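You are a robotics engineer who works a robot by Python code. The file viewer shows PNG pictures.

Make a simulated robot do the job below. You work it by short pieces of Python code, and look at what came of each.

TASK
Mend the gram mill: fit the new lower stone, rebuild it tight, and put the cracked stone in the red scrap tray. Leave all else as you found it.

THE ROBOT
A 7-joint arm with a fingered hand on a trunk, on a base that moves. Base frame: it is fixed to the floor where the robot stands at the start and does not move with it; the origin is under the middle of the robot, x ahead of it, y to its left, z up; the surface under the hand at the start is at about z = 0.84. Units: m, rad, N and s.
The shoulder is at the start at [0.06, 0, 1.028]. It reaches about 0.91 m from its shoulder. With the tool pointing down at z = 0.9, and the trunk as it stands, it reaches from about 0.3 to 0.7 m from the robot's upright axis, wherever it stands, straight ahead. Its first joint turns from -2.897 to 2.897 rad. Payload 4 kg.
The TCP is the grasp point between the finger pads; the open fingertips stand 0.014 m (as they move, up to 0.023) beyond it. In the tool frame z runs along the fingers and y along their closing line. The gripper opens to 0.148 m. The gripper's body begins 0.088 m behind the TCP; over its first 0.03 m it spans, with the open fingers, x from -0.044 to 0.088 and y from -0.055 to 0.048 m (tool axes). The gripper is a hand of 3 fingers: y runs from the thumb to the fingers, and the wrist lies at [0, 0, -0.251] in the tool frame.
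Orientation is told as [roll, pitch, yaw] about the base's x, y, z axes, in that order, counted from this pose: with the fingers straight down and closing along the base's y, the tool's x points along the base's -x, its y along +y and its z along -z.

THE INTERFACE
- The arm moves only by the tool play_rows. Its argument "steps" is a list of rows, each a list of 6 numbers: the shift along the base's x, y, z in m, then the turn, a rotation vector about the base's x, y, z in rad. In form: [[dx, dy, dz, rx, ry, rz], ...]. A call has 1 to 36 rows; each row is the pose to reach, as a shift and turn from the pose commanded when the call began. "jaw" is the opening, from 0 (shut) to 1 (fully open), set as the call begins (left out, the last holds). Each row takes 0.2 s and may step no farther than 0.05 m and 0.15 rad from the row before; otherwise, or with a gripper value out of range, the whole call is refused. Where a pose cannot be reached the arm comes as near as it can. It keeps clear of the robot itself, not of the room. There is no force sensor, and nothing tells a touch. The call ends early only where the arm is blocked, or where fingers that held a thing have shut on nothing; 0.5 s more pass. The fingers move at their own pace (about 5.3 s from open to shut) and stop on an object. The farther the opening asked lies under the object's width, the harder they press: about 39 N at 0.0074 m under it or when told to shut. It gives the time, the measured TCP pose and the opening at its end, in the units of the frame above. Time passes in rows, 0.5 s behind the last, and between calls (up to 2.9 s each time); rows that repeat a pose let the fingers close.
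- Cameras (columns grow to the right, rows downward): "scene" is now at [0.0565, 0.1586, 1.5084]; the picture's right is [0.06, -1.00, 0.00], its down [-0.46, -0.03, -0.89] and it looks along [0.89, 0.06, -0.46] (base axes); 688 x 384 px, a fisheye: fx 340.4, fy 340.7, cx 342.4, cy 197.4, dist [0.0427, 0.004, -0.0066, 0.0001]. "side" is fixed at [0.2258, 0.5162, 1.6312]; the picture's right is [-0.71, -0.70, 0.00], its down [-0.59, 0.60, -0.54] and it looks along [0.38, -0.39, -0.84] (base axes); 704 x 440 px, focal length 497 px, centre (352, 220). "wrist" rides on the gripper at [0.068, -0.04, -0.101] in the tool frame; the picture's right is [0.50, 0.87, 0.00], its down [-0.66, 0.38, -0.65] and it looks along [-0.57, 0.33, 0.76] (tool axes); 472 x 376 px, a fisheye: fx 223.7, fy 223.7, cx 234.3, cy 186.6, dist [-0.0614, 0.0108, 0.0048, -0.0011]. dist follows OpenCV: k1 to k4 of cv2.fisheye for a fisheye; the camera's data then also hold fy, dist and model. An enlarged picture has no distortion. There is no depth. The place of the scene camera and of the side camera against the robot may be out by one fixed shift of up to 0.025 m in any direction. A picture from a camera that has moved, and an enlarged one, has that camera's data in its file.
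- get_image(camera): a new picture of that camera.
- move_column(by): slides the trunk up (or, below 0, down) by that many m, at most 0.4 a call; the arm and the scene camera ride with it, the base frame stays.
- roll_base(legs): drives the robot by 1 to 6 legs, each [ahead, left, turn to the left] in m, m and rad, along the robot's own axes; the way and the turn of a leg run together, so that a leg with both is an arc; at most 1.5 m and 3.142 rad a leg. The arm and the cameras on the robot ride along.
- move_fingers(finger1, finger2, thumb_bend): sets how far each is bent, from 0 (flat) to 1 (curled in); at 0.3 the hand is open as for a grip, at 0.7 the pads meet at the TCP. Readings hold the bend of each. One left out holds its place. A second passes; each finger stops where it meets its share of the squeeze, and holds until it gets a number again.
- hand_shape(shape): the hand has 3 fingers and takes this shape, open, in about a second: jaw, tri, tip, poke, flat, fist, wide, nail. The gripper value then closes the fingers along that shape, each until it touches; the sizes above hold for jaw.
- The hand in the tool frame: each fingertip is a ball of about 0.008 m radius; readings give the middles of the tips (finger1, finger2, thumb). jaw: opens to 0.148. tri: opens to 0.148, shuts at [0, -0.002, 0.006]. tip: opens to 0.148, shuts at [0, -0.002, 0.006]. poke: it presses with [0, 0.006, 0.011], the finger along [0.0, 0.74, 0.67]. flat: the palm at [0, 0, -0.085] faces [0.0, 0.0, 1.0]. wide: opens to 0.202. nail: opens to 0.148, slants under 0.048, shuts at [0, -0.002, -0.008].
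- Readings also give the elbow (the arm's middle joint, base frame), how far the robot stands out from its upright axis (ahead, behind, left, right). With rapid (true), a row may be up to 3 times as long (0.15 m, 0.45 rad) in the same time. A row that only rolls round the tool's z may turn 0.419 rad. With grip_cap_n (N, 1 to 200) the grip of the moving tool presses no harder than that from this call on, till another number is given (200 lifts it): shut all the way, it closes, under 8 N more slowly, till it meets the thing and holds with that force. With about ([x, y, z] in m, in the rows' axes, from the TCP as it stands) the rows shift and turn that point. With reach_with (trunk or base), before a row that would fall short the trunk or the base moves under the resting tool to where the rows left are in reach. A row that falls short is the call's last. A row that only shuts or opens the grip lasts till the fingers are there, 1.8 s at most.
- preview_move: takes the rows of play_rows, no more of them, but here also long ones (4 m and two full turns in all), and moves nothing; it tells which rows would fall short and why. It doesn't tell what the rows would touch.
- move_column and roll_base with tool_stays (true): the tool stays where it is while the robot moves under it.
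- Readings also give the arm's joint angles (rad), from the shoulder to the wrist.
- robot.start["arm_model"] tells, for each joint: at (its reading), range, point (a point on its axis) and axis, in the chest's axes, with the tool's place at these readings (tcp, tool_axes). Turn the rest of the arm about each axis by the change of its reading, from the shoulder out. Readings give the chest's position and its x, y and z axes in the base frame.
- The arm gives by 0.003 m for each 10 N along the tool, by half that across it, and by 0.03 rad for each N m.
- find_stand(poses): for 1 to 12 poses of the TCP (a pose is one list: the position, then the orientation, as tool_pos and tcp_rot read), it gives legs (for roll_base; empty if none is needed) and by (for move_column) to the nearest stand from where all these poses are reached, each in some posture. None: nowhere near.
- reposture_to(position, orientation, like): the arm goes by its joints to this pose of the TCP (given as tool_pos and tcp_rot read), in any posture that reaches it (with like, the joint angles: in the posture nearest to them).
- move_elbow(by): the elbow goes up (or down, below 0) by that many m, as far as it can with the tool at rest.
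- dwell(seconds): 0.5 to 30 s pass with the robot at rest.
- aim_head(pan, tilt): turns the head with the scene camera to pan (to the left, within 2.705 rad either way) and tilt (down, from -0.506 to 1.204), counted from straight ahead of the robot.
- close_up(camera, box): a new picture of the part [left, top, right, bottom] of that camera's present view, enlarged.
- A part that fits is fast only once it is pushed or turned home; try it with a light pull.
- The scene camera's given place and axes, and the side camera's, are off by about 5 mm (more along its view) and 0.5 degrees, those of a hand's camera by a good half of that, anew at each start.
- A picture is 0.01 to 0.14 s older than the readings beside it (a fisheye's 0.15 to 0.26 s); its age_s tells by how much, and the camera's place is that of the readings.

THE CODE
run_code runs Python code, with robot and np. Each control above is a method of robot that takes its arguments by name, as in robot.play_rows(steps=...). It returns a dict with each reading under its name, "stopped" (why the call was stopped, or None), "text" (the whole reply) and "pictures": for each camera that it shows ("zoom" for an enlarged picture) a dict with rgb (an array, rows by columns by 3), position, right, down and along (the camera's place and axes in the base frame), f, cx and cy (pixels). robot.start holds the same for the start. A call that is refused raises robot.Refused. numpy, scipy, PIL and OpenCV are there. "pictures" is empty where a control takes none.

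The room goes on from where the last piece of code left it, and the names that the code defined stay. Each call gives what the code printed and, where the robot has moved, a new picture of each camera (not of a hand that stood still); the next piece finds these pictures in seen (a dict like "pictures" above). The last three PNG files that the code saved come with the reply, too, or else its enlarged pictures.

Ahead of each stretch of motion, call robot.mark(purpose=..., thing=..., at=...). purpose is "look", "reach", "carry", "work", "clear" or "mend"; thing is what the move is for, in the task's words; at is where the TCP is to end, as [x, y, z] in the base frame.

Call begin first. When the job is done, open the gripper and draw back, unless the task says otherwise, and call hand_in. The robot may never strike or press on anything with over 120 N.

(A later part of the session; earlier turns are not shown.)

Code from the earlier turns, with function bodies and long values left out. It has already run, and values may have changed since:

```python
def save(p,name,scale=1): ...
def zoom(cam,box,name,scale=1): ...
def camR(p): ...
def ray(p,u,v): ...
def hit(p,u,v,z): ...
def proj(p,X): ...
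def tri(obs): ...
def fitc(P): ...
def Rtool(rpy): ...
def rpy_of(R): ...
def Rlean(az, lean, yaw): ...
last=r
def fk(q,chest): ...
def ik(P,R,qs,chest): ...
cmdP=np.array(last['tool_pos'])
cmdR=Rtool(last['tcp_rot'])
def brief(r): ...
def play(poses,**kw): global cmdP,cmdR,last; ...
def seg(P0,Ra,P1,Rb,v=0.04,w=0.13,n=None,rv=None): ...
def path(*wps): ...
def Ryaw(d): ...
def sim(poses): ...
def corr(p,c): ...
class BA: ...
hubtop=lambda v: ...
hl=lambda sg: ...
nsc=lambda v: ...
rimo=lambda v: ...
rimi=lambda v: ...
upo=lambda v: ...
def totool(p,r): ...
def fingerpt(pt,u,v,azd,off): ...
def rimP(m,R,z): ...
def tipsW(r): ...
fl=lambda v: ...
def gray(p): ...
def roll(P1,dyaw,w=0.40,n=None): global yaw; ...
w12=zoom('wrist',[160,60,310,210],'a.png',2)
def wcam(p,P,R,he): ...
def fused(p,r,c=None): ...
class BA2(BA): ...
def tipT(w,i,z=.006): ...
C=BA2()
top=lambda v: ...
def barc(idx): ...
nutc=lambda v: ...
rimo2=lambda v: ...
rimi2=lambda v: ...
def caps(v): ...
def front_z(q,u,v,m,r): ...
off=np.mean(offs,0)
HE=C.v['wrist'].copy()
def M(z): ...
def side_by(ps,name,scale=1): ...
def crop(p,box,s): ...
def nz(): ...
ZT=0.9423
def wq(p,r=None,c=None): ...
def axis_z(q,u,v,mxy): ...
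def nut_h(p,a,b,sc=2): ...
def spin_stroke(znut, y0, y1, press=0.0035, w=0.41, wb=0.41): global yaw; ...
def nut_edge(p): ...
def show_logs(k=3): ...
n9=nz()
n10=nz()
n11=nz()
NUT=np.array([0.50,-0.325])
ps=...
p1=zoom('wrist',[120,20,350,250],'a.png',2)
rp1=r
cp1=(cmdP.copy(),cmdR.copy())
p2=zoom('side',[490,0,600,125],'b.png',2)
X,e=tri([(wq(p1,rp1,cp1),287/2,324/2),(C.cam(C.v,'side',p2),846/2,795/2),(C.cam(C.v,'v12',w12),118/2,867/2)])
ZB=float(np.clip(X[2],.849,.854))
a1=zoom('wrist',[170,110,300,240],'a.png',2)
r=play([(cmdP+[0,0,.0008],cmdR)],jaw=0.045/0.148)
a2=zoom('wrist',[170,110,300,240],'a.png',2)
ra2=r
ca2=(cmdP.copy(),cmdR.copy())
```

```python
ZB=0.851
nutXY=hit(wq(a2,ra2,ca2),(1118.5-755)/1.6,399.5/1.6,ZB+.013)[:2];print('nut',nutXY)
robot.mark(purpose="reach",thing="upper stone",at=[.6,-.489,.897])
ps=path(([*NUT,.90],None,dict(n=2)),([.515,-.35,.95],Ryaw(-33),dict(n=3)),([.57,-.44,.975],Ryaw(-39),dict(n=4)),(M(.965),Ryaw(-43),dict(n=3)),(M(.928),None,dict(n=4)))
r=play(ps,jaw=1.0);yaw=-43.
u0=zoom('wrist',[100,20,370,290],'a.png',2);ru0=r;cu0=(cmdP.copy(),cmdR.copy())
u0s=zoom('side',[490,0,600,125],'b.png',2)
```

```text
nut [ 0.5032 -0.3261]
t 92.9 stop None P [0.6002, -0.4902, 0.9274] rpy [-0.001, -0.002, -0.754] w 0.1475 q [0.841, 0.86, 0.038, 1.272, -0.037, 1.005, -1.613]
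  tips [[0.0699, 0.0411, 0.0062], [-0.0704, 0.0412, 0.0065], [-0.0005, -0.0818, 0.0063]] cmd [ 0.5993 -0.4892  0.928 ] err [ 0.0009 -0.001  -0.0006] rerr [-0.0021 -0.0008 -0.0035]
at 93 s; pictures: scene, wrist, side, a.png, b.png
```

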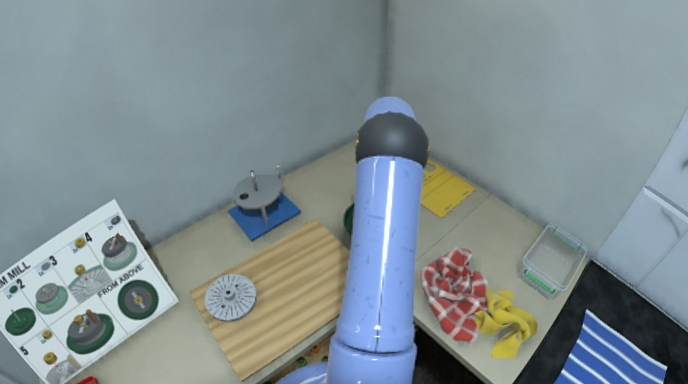

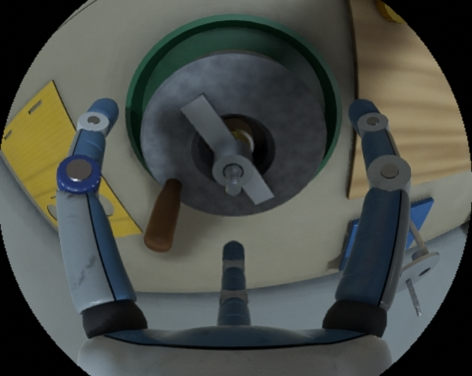

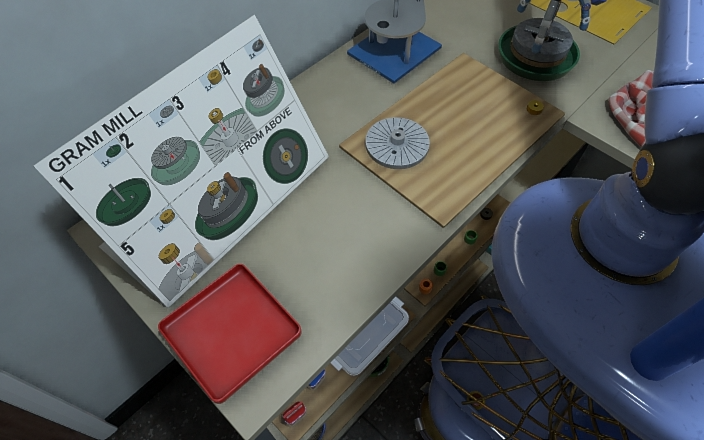

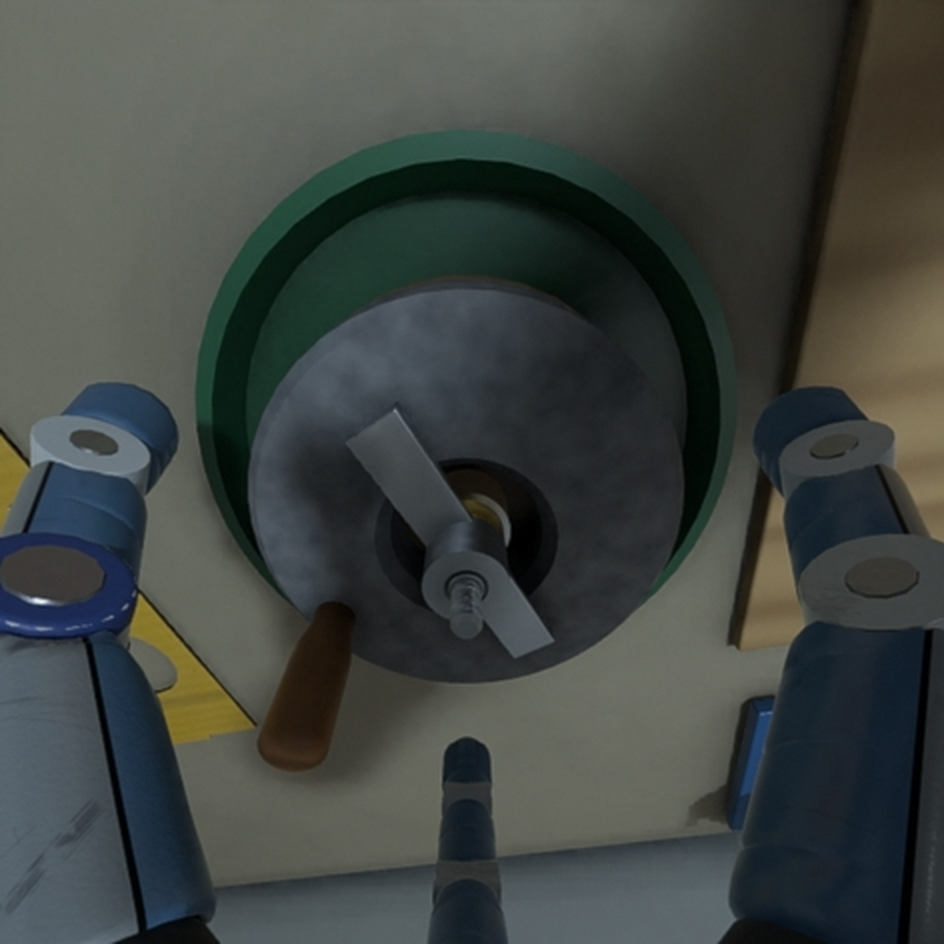

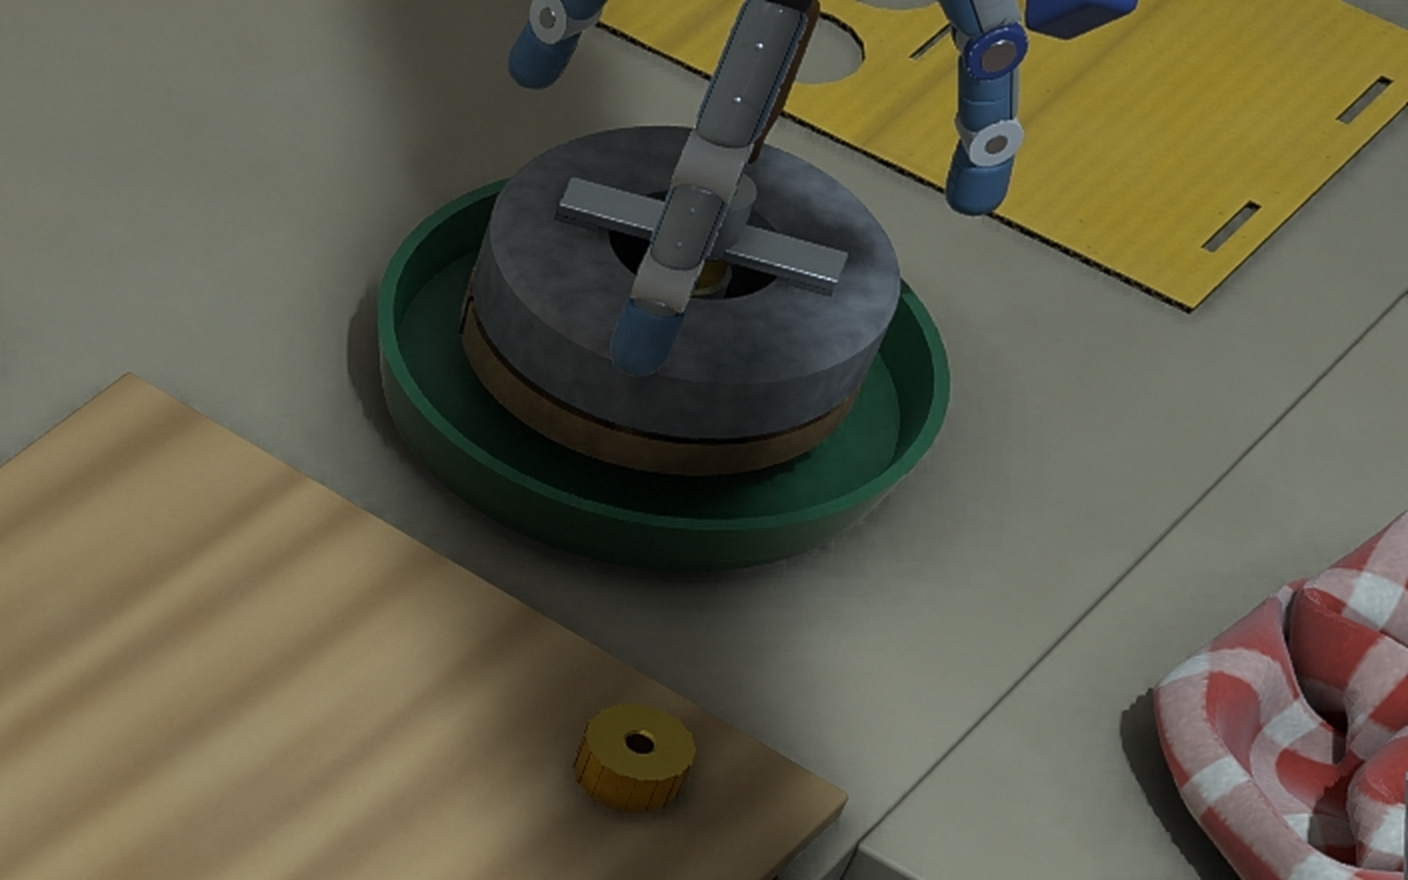

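```python
q=wq(u0,ru0,cu0);Pf,Rf=fused(u0,ru0,(cu0[0]+off,cu0[1]))
print(hit(q,467/2,628/2,ZT),hit(q,467/2,586/2,.927),Pf)
def snap(wbox=[170,110,300,240],sbox=[500,0,590,85],cbox=[340,170,415,250]):
    g=lambda c,b:robot.close_up(camera=c,box=b)['pictures']['zoom']
    return dict(w=g('wrist',wbox),s=g('side',sbox),c=g('scene',cbox),r=last,cmd=(cmdP.copy(),cmdR.copy()))
def bright(p,g=.7):
    return {'rgb':(255*(np.asarray(p['rgb']).astype(float)/255)**g).astype('uint8')}
r=play(path((M(.8965),None,dict(n=3))))
r=play([(cmdP,cmdR)],jaw=0,grip_cap_n=25)
WB=[174,140,294,260]
u1=snap(WB)
robot.mark(purpose="carry",thing="upper stone",at=[.63,-.28,.868])
r=play(path((M(.906),None,dict(n=3))))
u2=snap(WB)
side_by([bright(u1['w']),bright(u2['w'])],'a.png',1.6);side_by([u1['s'],u2['s']],'b.png')
```

```text
[ 0.5983 -0.4891  0.9423] [ 0.5973 -0.4889  0.927 ] [ 0.6    -0.4894  0.9271]
t 94.0 stop None P [0.598, -0.4891, 0.8963] rpy [-0.001, -0.004, -0.754] w 0.1475 q [0.841, 0.908, 0.038, 1.293, -0.038, 0.939, -1.611]
  tips [[0.0699, 0.0411, 0.0062], [-0.0704, 0.0412, 0.0065], [-0.0005, -0.0818, 0.0063]] cmd [ 0.5993 -0.4892  0.8965] err [-0.0013  0.0001 -0.0002] rerr [-0.0035 -0.0022 -0.0035]
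t 95.9 stop None P [0.5984, -0.4891, 0.8965] rpy [-0.003, -0.002, -0.754] w 0.1243 q [0.84, 0.908, 0.037, 1.293, -0.04, 0.941, -1.609]
  tips [[0.0588, 0.0346, 0.0058], [-0.0613, 0.035, 0.0057], [0.0003, -0.0691, 0.0075]] cmd [ 0.5993 -0.4892  0.8965] err [-0.0009  0.0001  0.    ] rerr [-0.0036  0.0006 -0.0035]
t 97.0 stop None P [0.5989, -0.4885, 0.9017] rpy [-0.001, 0.0, -0.754] w 0.1233 q [0.841, 0.895, 0.038, 1.288, -0.038, 0.956, -1.611]
  tips [[0.0588, 0.0346, 0.0058], [-0.0612, 0.0352, 0.0067], [0.0003, -0.0691, 0.0075]] cmd [ 0.5993 -0.4892  0.906 ] err [-0.0004  0.0007 -0.0043] rerr [-0.0007  0.0007 -0.0035]
at 97 s; pictures: scene, wrist, side, a.png, b.png
```

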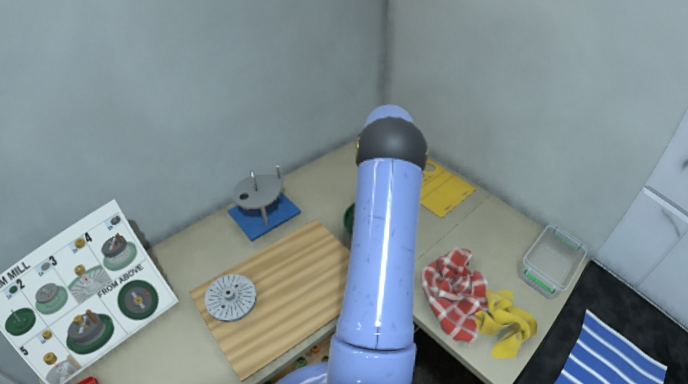

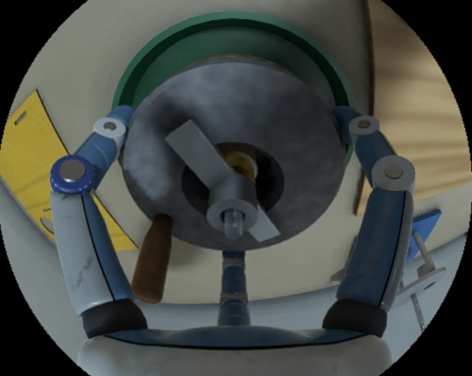

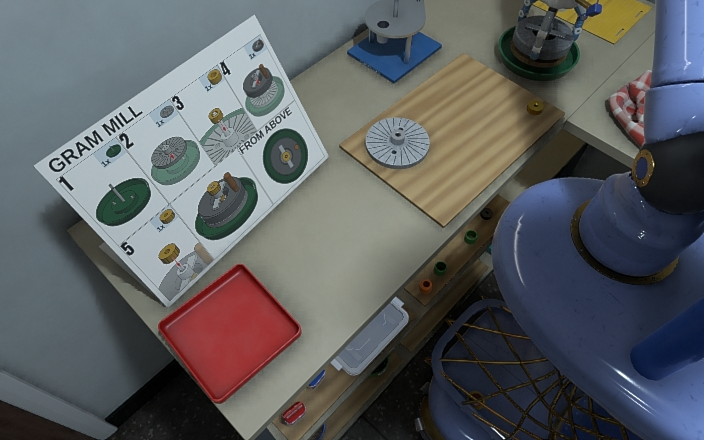

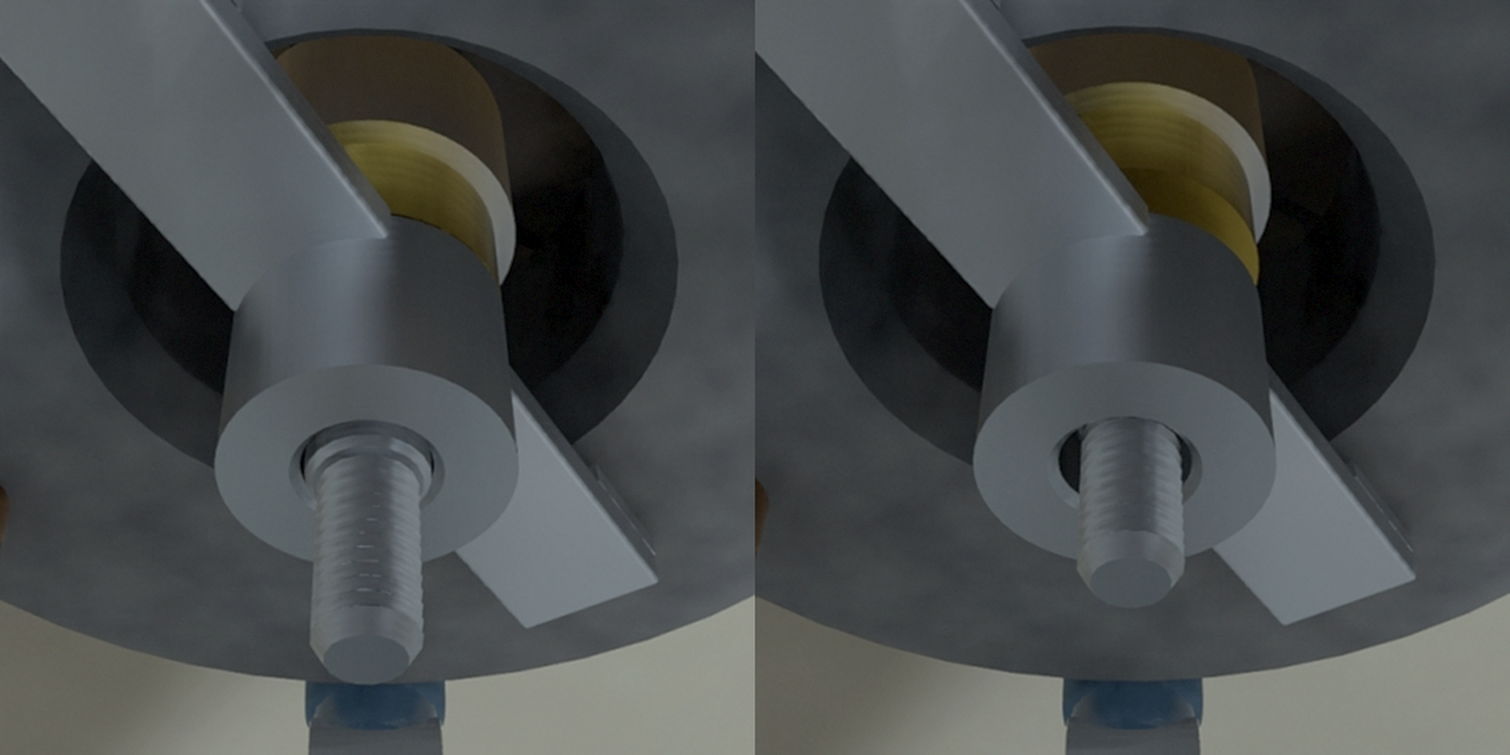

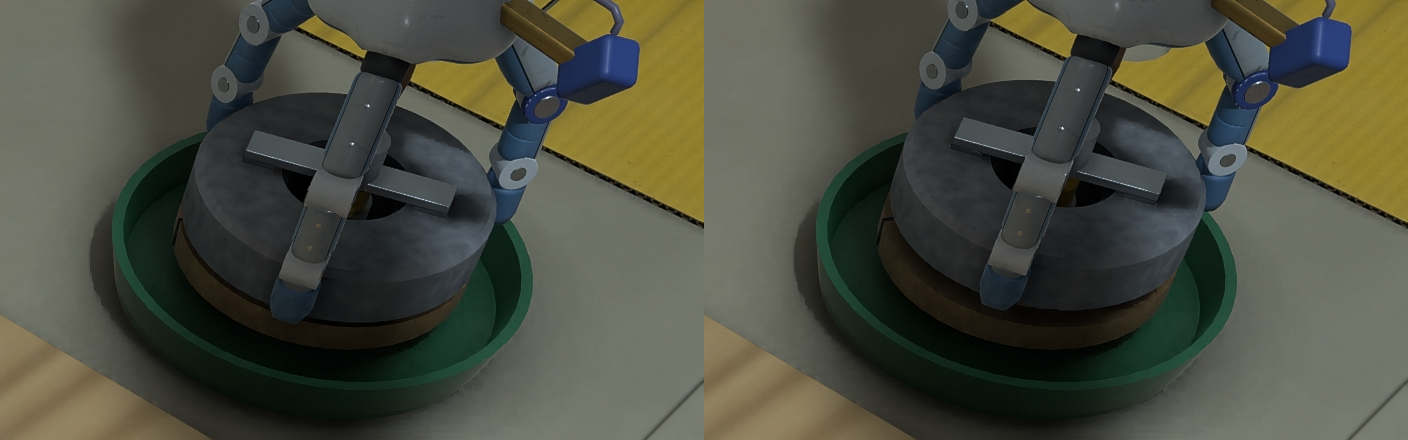

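```python
r=play(path((M(.936),None,dict(n=5)),(M(.952),None,dict(n=2))))
u3=snap(WB)
UP=np.array([.625,-.28])
if r['stopped'] is None and abs(r['tool_pos'][2]-.952)<.005:
    r=play(path((M(.978),None,dict(n=2)),([.606,-.44,.978],None,dict(n=2)),([.62,-.32,.94],None,dict(n=4)),([*UP,.895],None,dict(n=3)),([*UP,.874],None,dict(n=2)),([*UP,.866],None,dict(n=3))))
u4=snap(WB,[450,0,600,130])
side_by([bright(u3['w']),bright(u4['w'])],'a.png',1.6);save(u4['s'],'b.png',2)
```

```text
t 98.9 stop None P [0.5987, -0.49, 0.9516] rpy [-0.001, -0.002, -0.754] w 0.1237 q [0.845, 0.824, 0.044, 1.264, -0.038, 1.054, -1.613]
  tips [[0.0588, 0.0346, 0.0058], [-0.0612, 0.0352, 0.0067], [0.0003, -0.0691, 0.0075]] cmd [ 0.5993 -0.4892  0.952 ] err [-0.0006 -0.0008 -0.0004] rerr [-0.0021 -0.0008 -0.0035]
t 102.3 stop None P [0.6263, -0.2792, 0.8679] rpy [-0.005, -0.003, -0.756] w 0.1236 q [0.506, 0.714, 0.058, 1.799, -0.073, 0.628, -1.218]
  tips [[0.0588, 0.0346, 0.0058], [-0.0612, 0.0352, 0.0067], [0.0, -0.0677, 0.0076]] cmd [ 0.625 -0.28   0.866] err [0.0013 0.0008 0.0019] rerr [-0.0057  0.0012 -0.0055]
at 102 s; pictures: scene, wrist, side, a.png, b.png
```

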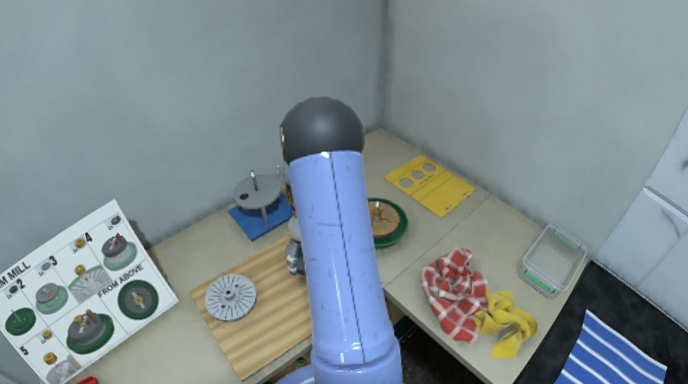

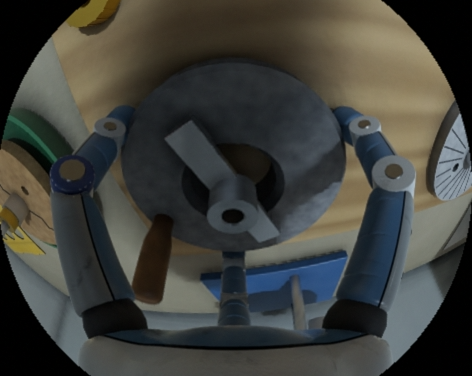

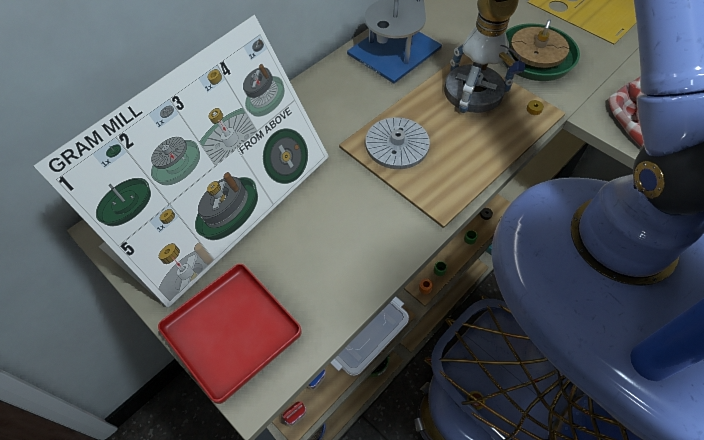

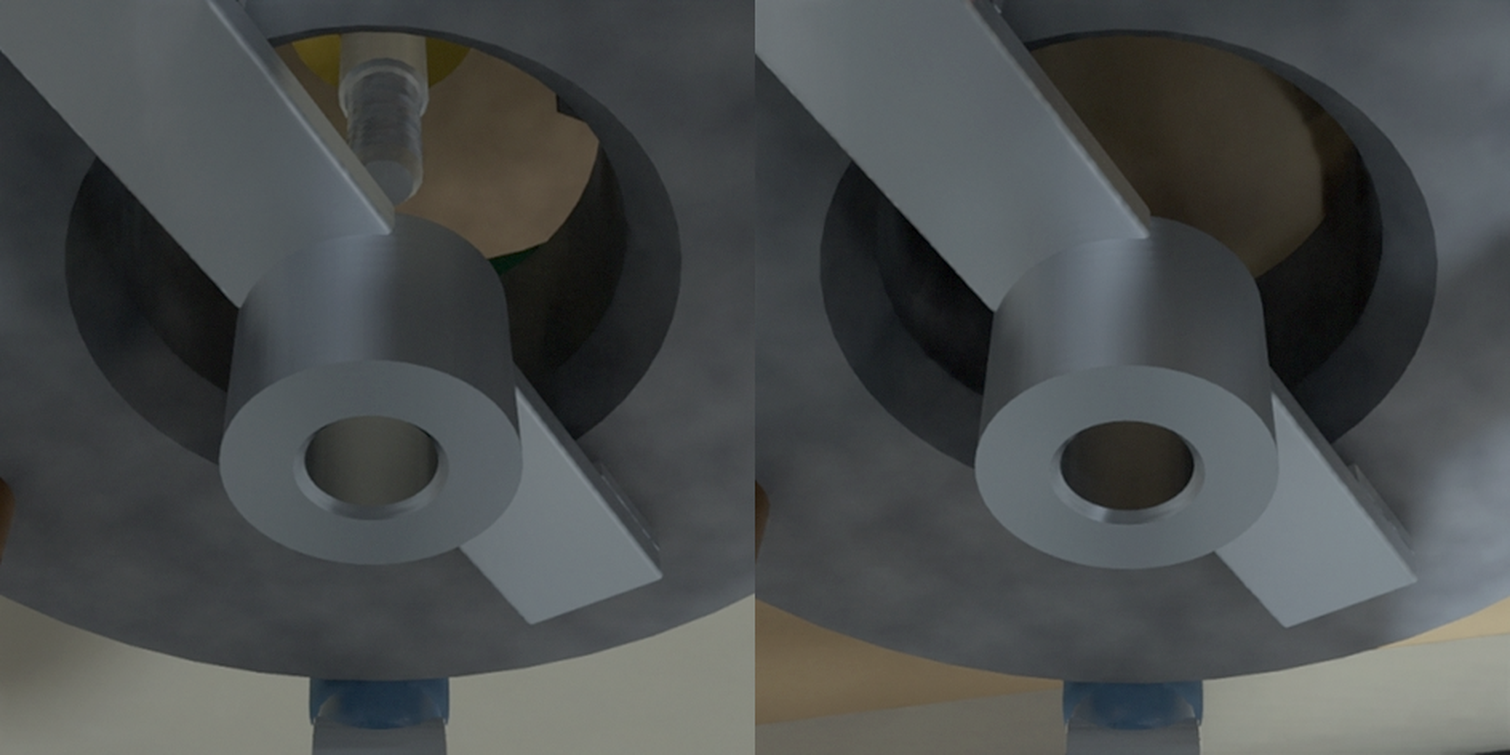

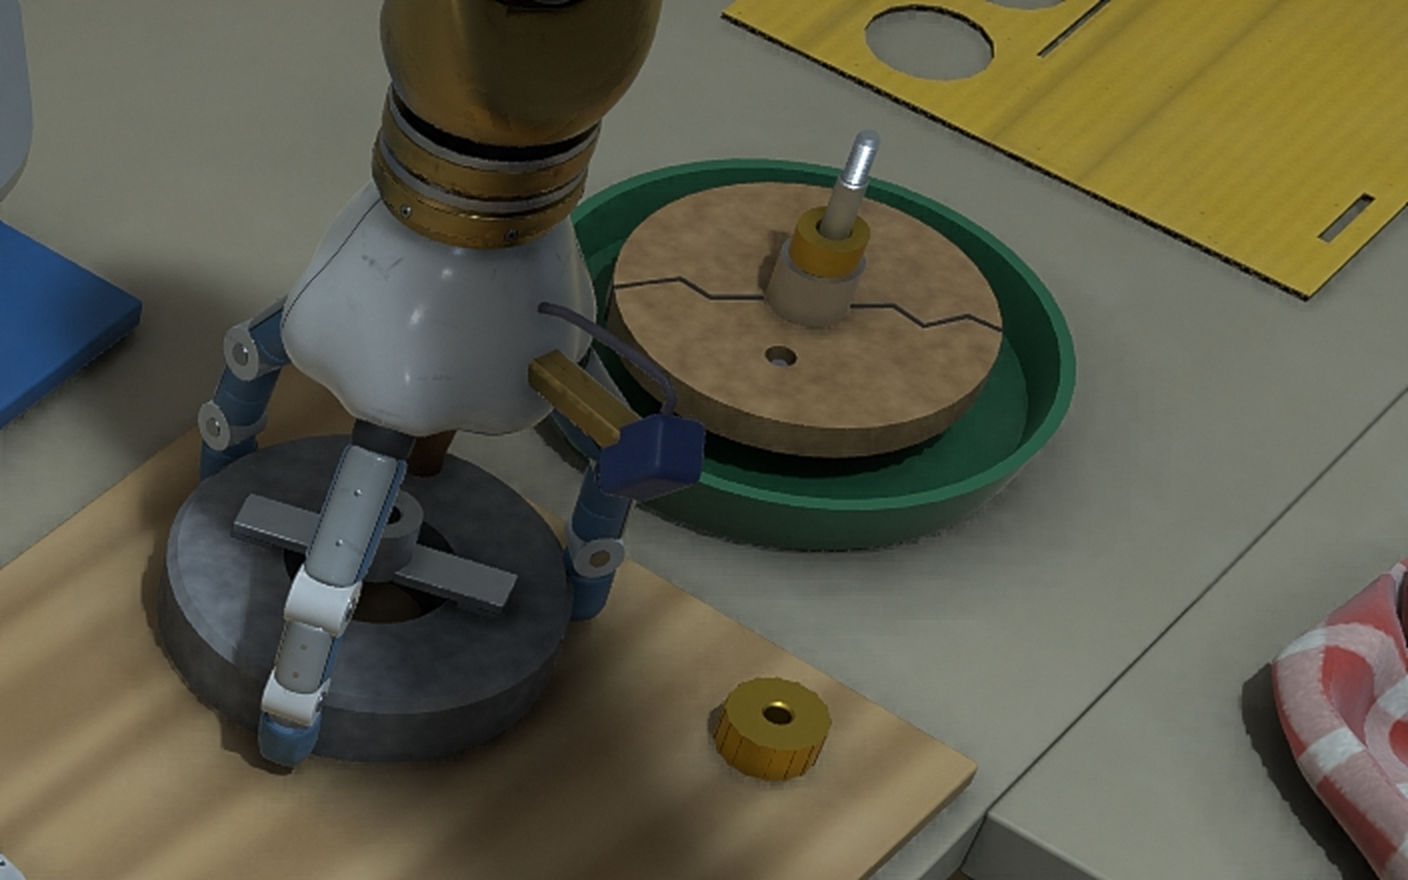

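```python
robot.mark(purpose="clear",thing="upper stone",at=[.625,-.28,.91])
r=play([(cmdP,cmdR)],jaw=1.0)
u5=snap(WB,[430,40,520,130])
r=play(path(([*UP,.905],None,dict(n=2))))
robot.mark(purpose="reach",thing="brass spacer",at=[.6,-.489,.909])
ps=path(([*UP,.955],None,dict(n=2)),([.62,-.32,.975],None,dict(n=2)),([.604,-.455,.98],None,dict(n=6)),(M(.97),None,dict(n=3)),(M(.93),None,dict(n=6)))
r=play(ps,jaw=0.038/0.148)
sp0=snap([160,70,310,220])
save(bright(sp0['w']),'a.png',2);save(u5['s'],'b.png');save(bright(u5['w']),'c.png',2)
```

```text
t 103.7 stop None P [0.626, -0.281, 0.8633] rpy [-0.001, -0.001, -0.755] w 0.1466 q [0.51, 0.719, 0.059, 1.806, -0.072, 0.616, -1.222]
  tips [[0.0706, 0.0407, 0.0057], [-0.071, 0.0403, 0.0051], [-0.0007, -0.0816, 0.0061]] cmd [ 0.625 -0.28   0.866] err [ 0.001  -0.001  -0.0027] rerr [-0.0014 -0.     -0.0045]
t 104.6 stop None P [0.624, -0.2798, 0.9064] rpy [-0.001, -0.003, -0.755] w 0.1478 q [0.496, 0.625, 0.042, 1.812, -0.042, 0.703, -1.246]
  tips [[0.0706, 0.0407, 0.0057], [-0.071, 0.0403, 0.0051], [-0.0007, -0.0816, 0.0061]] cmd [ 0.625 -0.28   0.905] err [-0.001   0.0002  0.0014] rerr [-0.0028 -0.0015 -0.0045]
t 108.8 stop None P [0.6003, -0.4902, 0.9294] rpy [-0.001, -0.001, -0.755] w 0.0392 q [0.833, 0.86, 0.024, 1.264, -0.023, 1.016, -1.621]
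  tips [[0.023, 0.0128, 0.0054], [-0.0243, 0.0142, 0.0058], [0.0001, -0.0263, 0.006]] cmd [ 0.5993 -0.4892  0.93  ] err [ 0.001  -0.001  -0.0006] rerr [-0.0014 -0.     -0.0045]
at 109 s; pictures: scene, wrist, side, a.png, b.png, c.png
```

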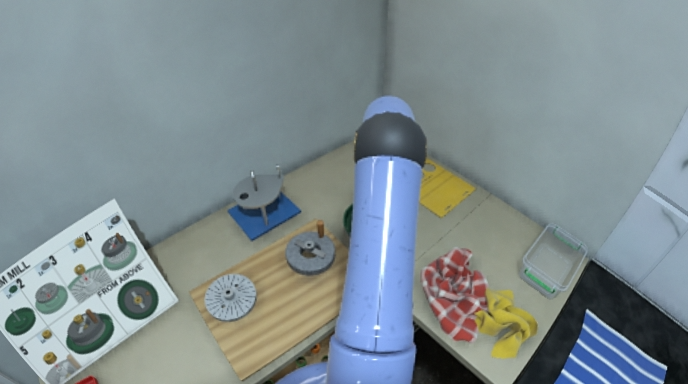

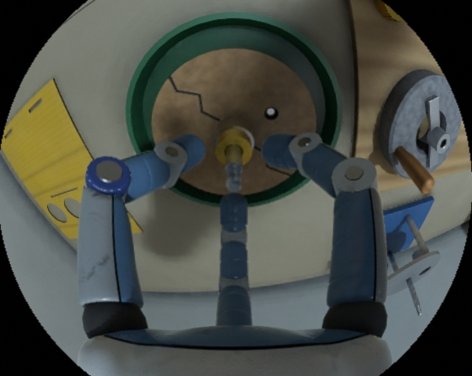

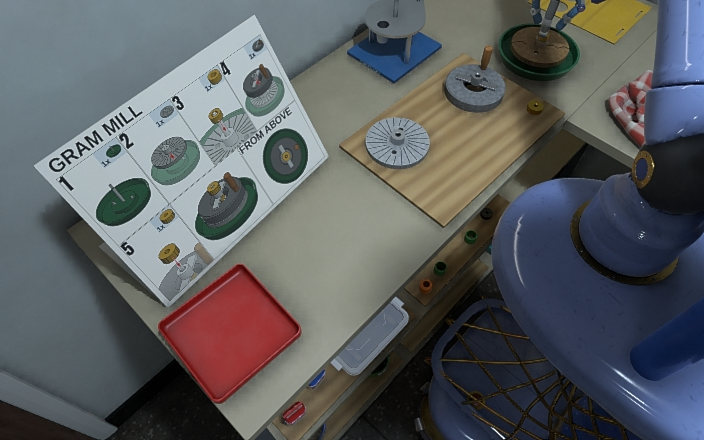

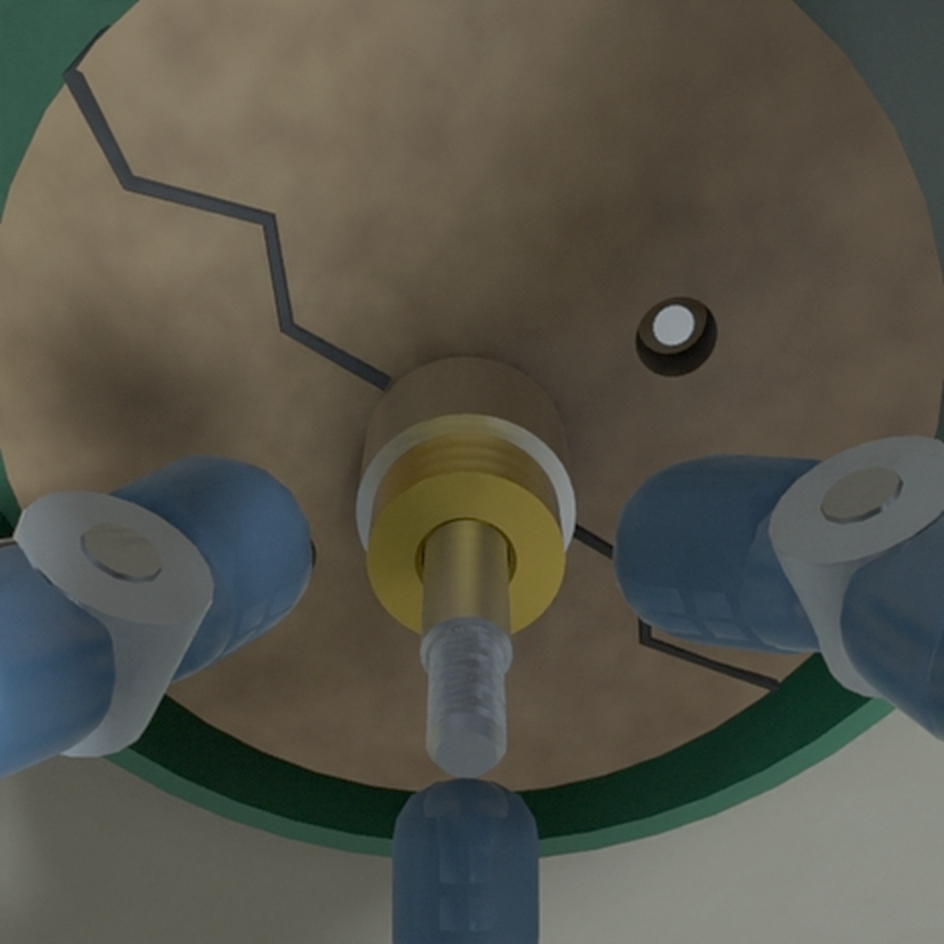

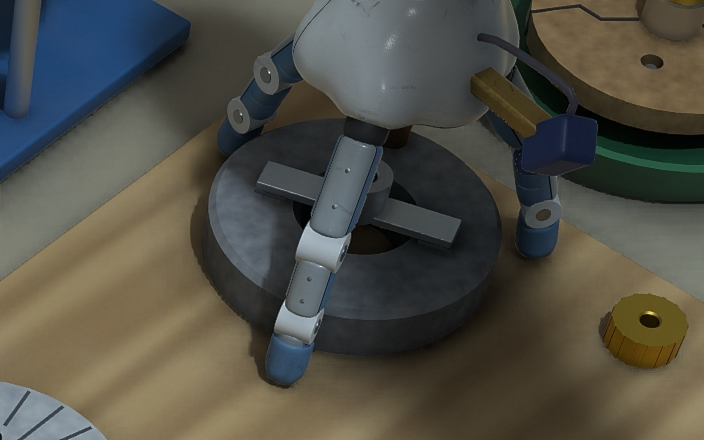

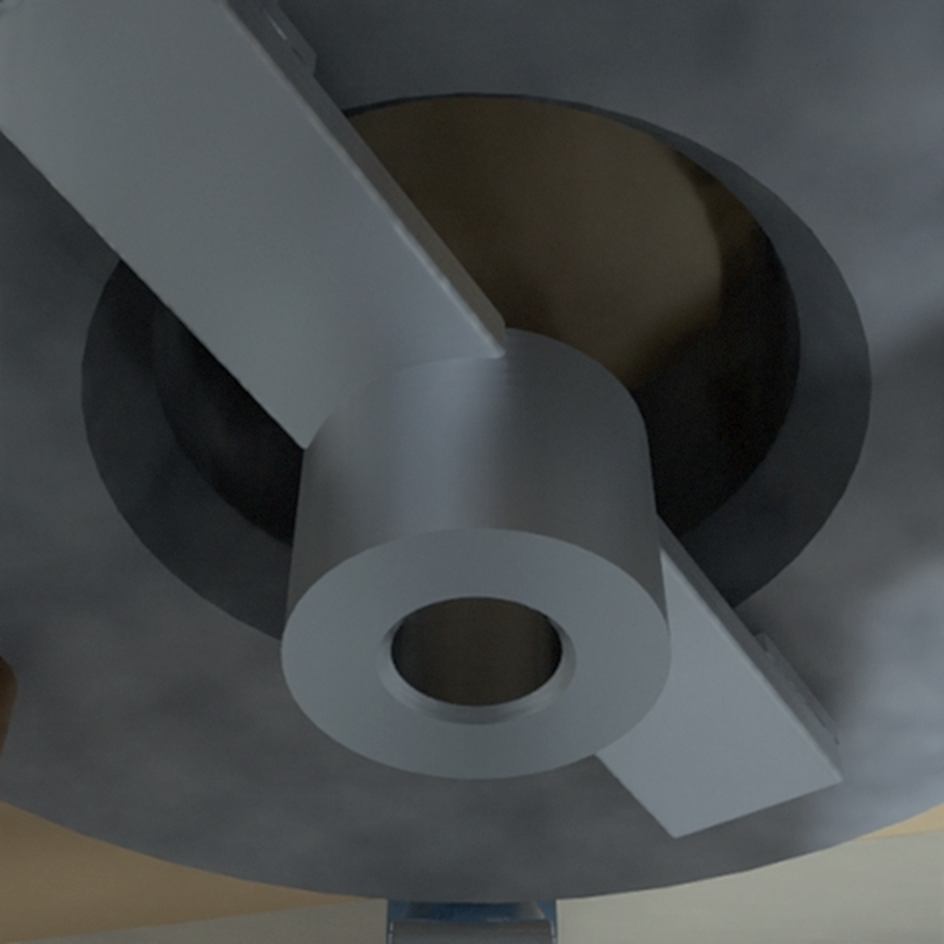

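```python
def Q(s): return wq(s['w'],s['r'],s['cmd'])
def QT(s): return wcam(s['w'],np.zeros(3),np.eye(3),HE)
def Pose(s): return fused(s['w'],s['r'],(s['cmd'][0]+off,s['cmd'][1]))
q=Q(sp0)
Xt=hit(q,466/2,759/2,ZT);print('top',Xt,Pose(sp0)[0])
print('spacer',fitc([hit(q,u/2,v/2,.9065) for u,v in [(368,560),(566,560),(467,472),(400,622),(535,622)]]))
hc=fitc([hit(q,u/2,v/2,.896) for u,v in [(357,515),(576,515),(467,414)]]);print('hub',hc)
Xh=hit(q,677/2,337/2,.878);d=Xh[:2]-hc[0];print('hole',Xh,np.linalg.norm(d),np.degrees(np.arctan2(d[1],d[0])),'pin top z',axis_z(q,674/2,325/2,Xh[:2]))
upXY=hit(Q(u5),476/2,659/2,.851+.047)[:2];print('upper at',upXY)
r=play(path((M(.9085),None,dict(n=3))))
r=play([(cmdP,cmdR)],jaw=0,grip_cap_n=9)
sp1=snap()
robot.mark(purpose="carry",thing="brass spacer",at=[.5,-.24,.865])
r=play(path((M(.918),None,dict(n=3))))
sp2=snap()
side_by([bright(sp1['w']),bright(sp2['w'])],'a.png',1.6);side_by([sp1['s'],sp2['s']],'b.png')
```

```text
top [ 0.599  -0.4893  0.9423] [ 0.6    -0.4896  0.9293]
spacer (array([ 0.5992, -0.4892]), np.float64(0.011908858702077137), np.float64(0.00010131082941262567))
hub (array([ 0.599 , -0.4892]), np.float64(0.013808509785933171), np.float64(2.29920249505966e-14))
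hole [ 0.5893 -0.4592  0.878 ] 0.03152756659852073 107.83313815219792 pin top z 0.874081963510282
upper at [ 0.6302 -0.2807]
t 109.9 stop None P [0.6011, -0.4904, 0.909] rpy [-0.001, -0.003, -0.755] w 0.0392 q [0.833, 0.892, 0.024, 1.272, -0.024, 0.976, -1.62]
  tips [[0.023, 0.0128, 0.0054], [-0.0243, 0.0142, 0.0058], [0.0001, -0.0263, 0.006]] cmd [ 0.5993 -0.4892  0.9085] err [ 0.0018 -0.0012  0.0005] rerr [-0.0028 -0.0015 -0.0045]
t 111.3 stop None P [0.6014, -0.4902, 0.9087] rpy [-0.001, -0.003, -0.755] w 0.0203 q [0.833, 0.892, 0.024, 1.272, -0.024, 0.974, -1.62]
  tips [[0.016, 0.0088, 0.006], [-0.0154, 0.0082, 0.0061], [-0.0006, -0.0168, 0.0061]] cmd [ 0.5993 -0.4892  0.9085] err [ 0.0021 -0.001   0.0002] rerr [-0.0028 -0.0015 -0.0045]
t 112.4 stop None P [0.6007, -0.4906, 0.9165] rpy [-0.001, -0.003, -0.755] w 0.0205 q [0.833, 0.878, 0.024, 1.272, -0.024, 0.988, -1.62]
  tips [[0.016, 0.0088, 0.006], [-0.0144, 0.0083, 0.0059], [0.0, -0.0176, 0.0049]] cmd [ 0.5993 -0.4892  0.918 ] err [ 0.0014 -0.0014 -0.0015] rerr [-0.0028 -0.0015 -0.0045]
at 112 s; pictures: scene, wrist, side, a.png, b.png
```

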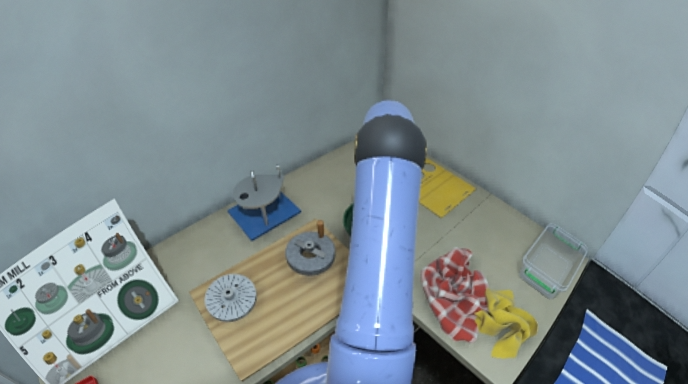

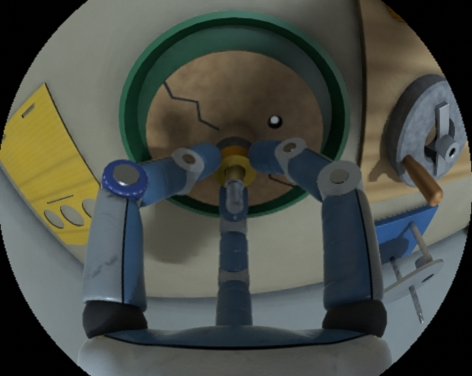

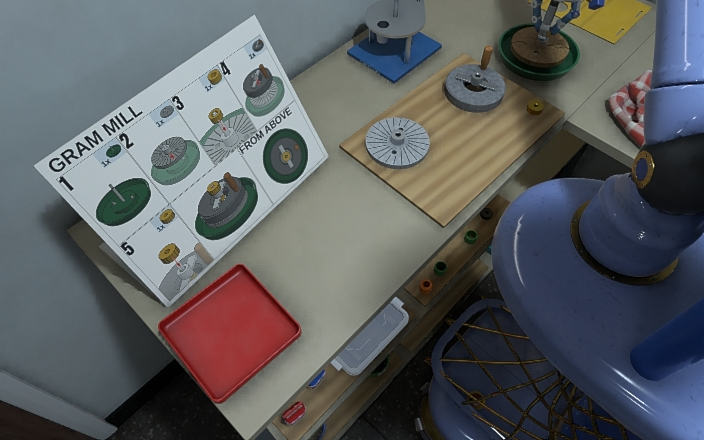

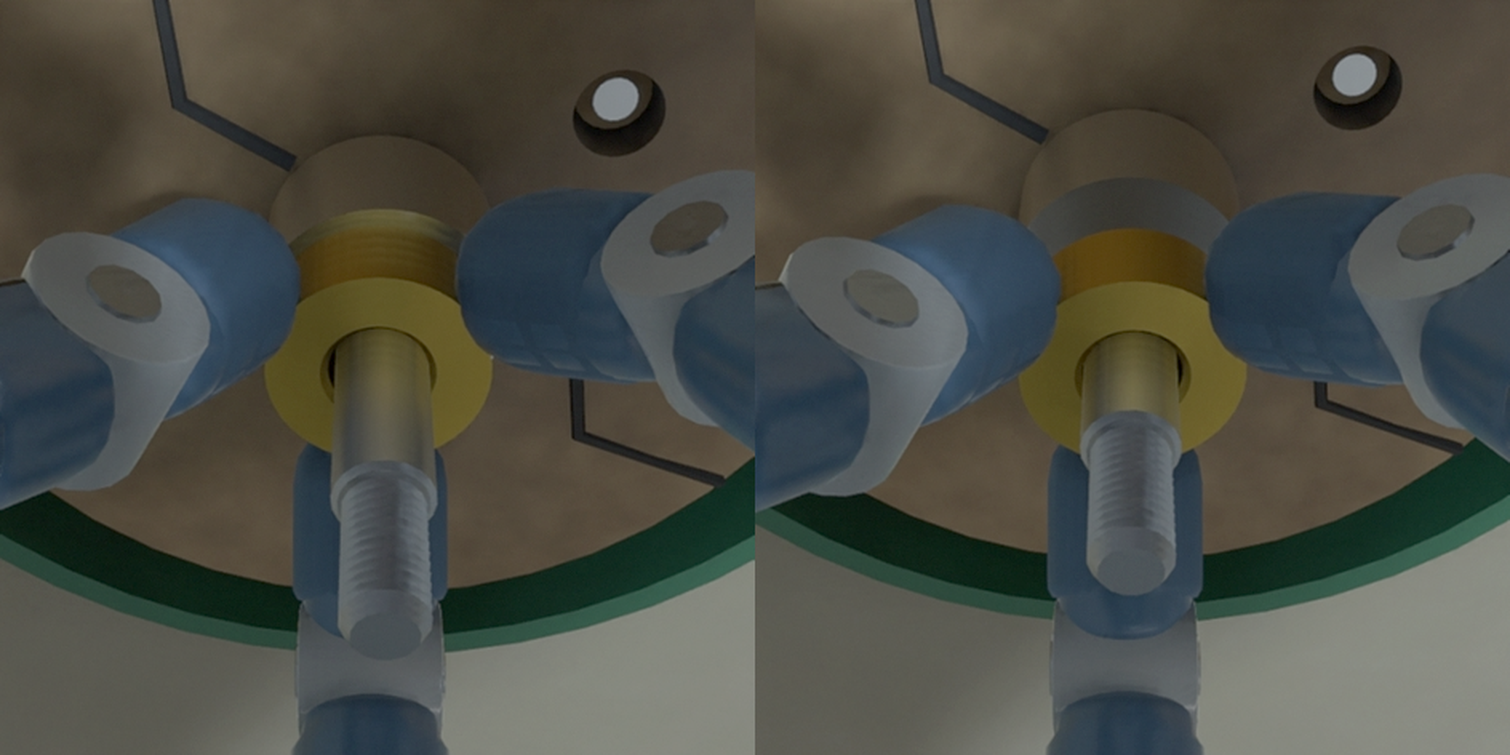

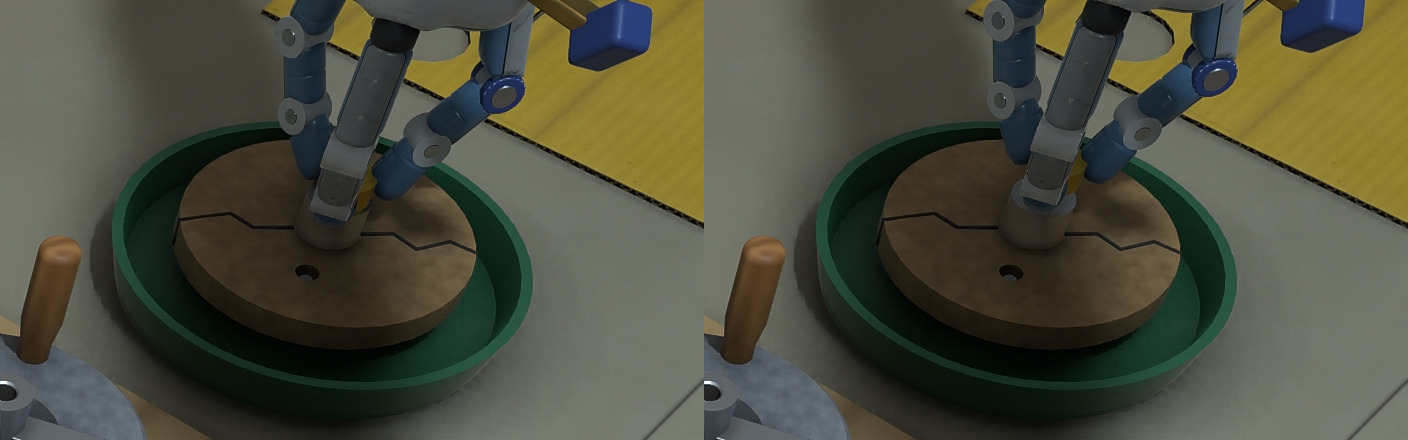

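```python
SP=np.array([.495,-.225])
r=play(path((M(.958),None,dict(n=5)),(M(.970)+[-.002,.004,0],None,dict(n=1)),([.57,-.43,.968],None,dict(n=2)),([.51,-.27,.925],None,dict(n=5)),([*SP,.89],None,dict(n=2)),([*SP,.871],None,dict(n=2)),([*SP,.864],None,dict(n=2))))
sp3=snap(sbox=[470,70,560,150])
side_by([bright(sp2['w']),bright(sp3['w'])],'a.png',1.6);save(sp3['s'],'b.png')
```

```text
t 116.6 stop None P [0.4938, -0.2258, 0.8648] rpy [-0.001, -0.001, -0.755] w 0.0205 q [0.532, 0.475, 0.044, 2.339, -0.07, 0.328, -1.244]
  tips [[0.015, 0.0092, 0.0055], [-0.0144, 0.0083, 0.0059], [0.0, -0.0176, 0.0049]] cmd [ 0.495 -0.225  0.864] err [-0.0012 -0.0008  0.0008] rerr [-0.0014 -0.     -0.0045]
at 117 s; pictures: scene, wrist, side, a.png, b.png
```

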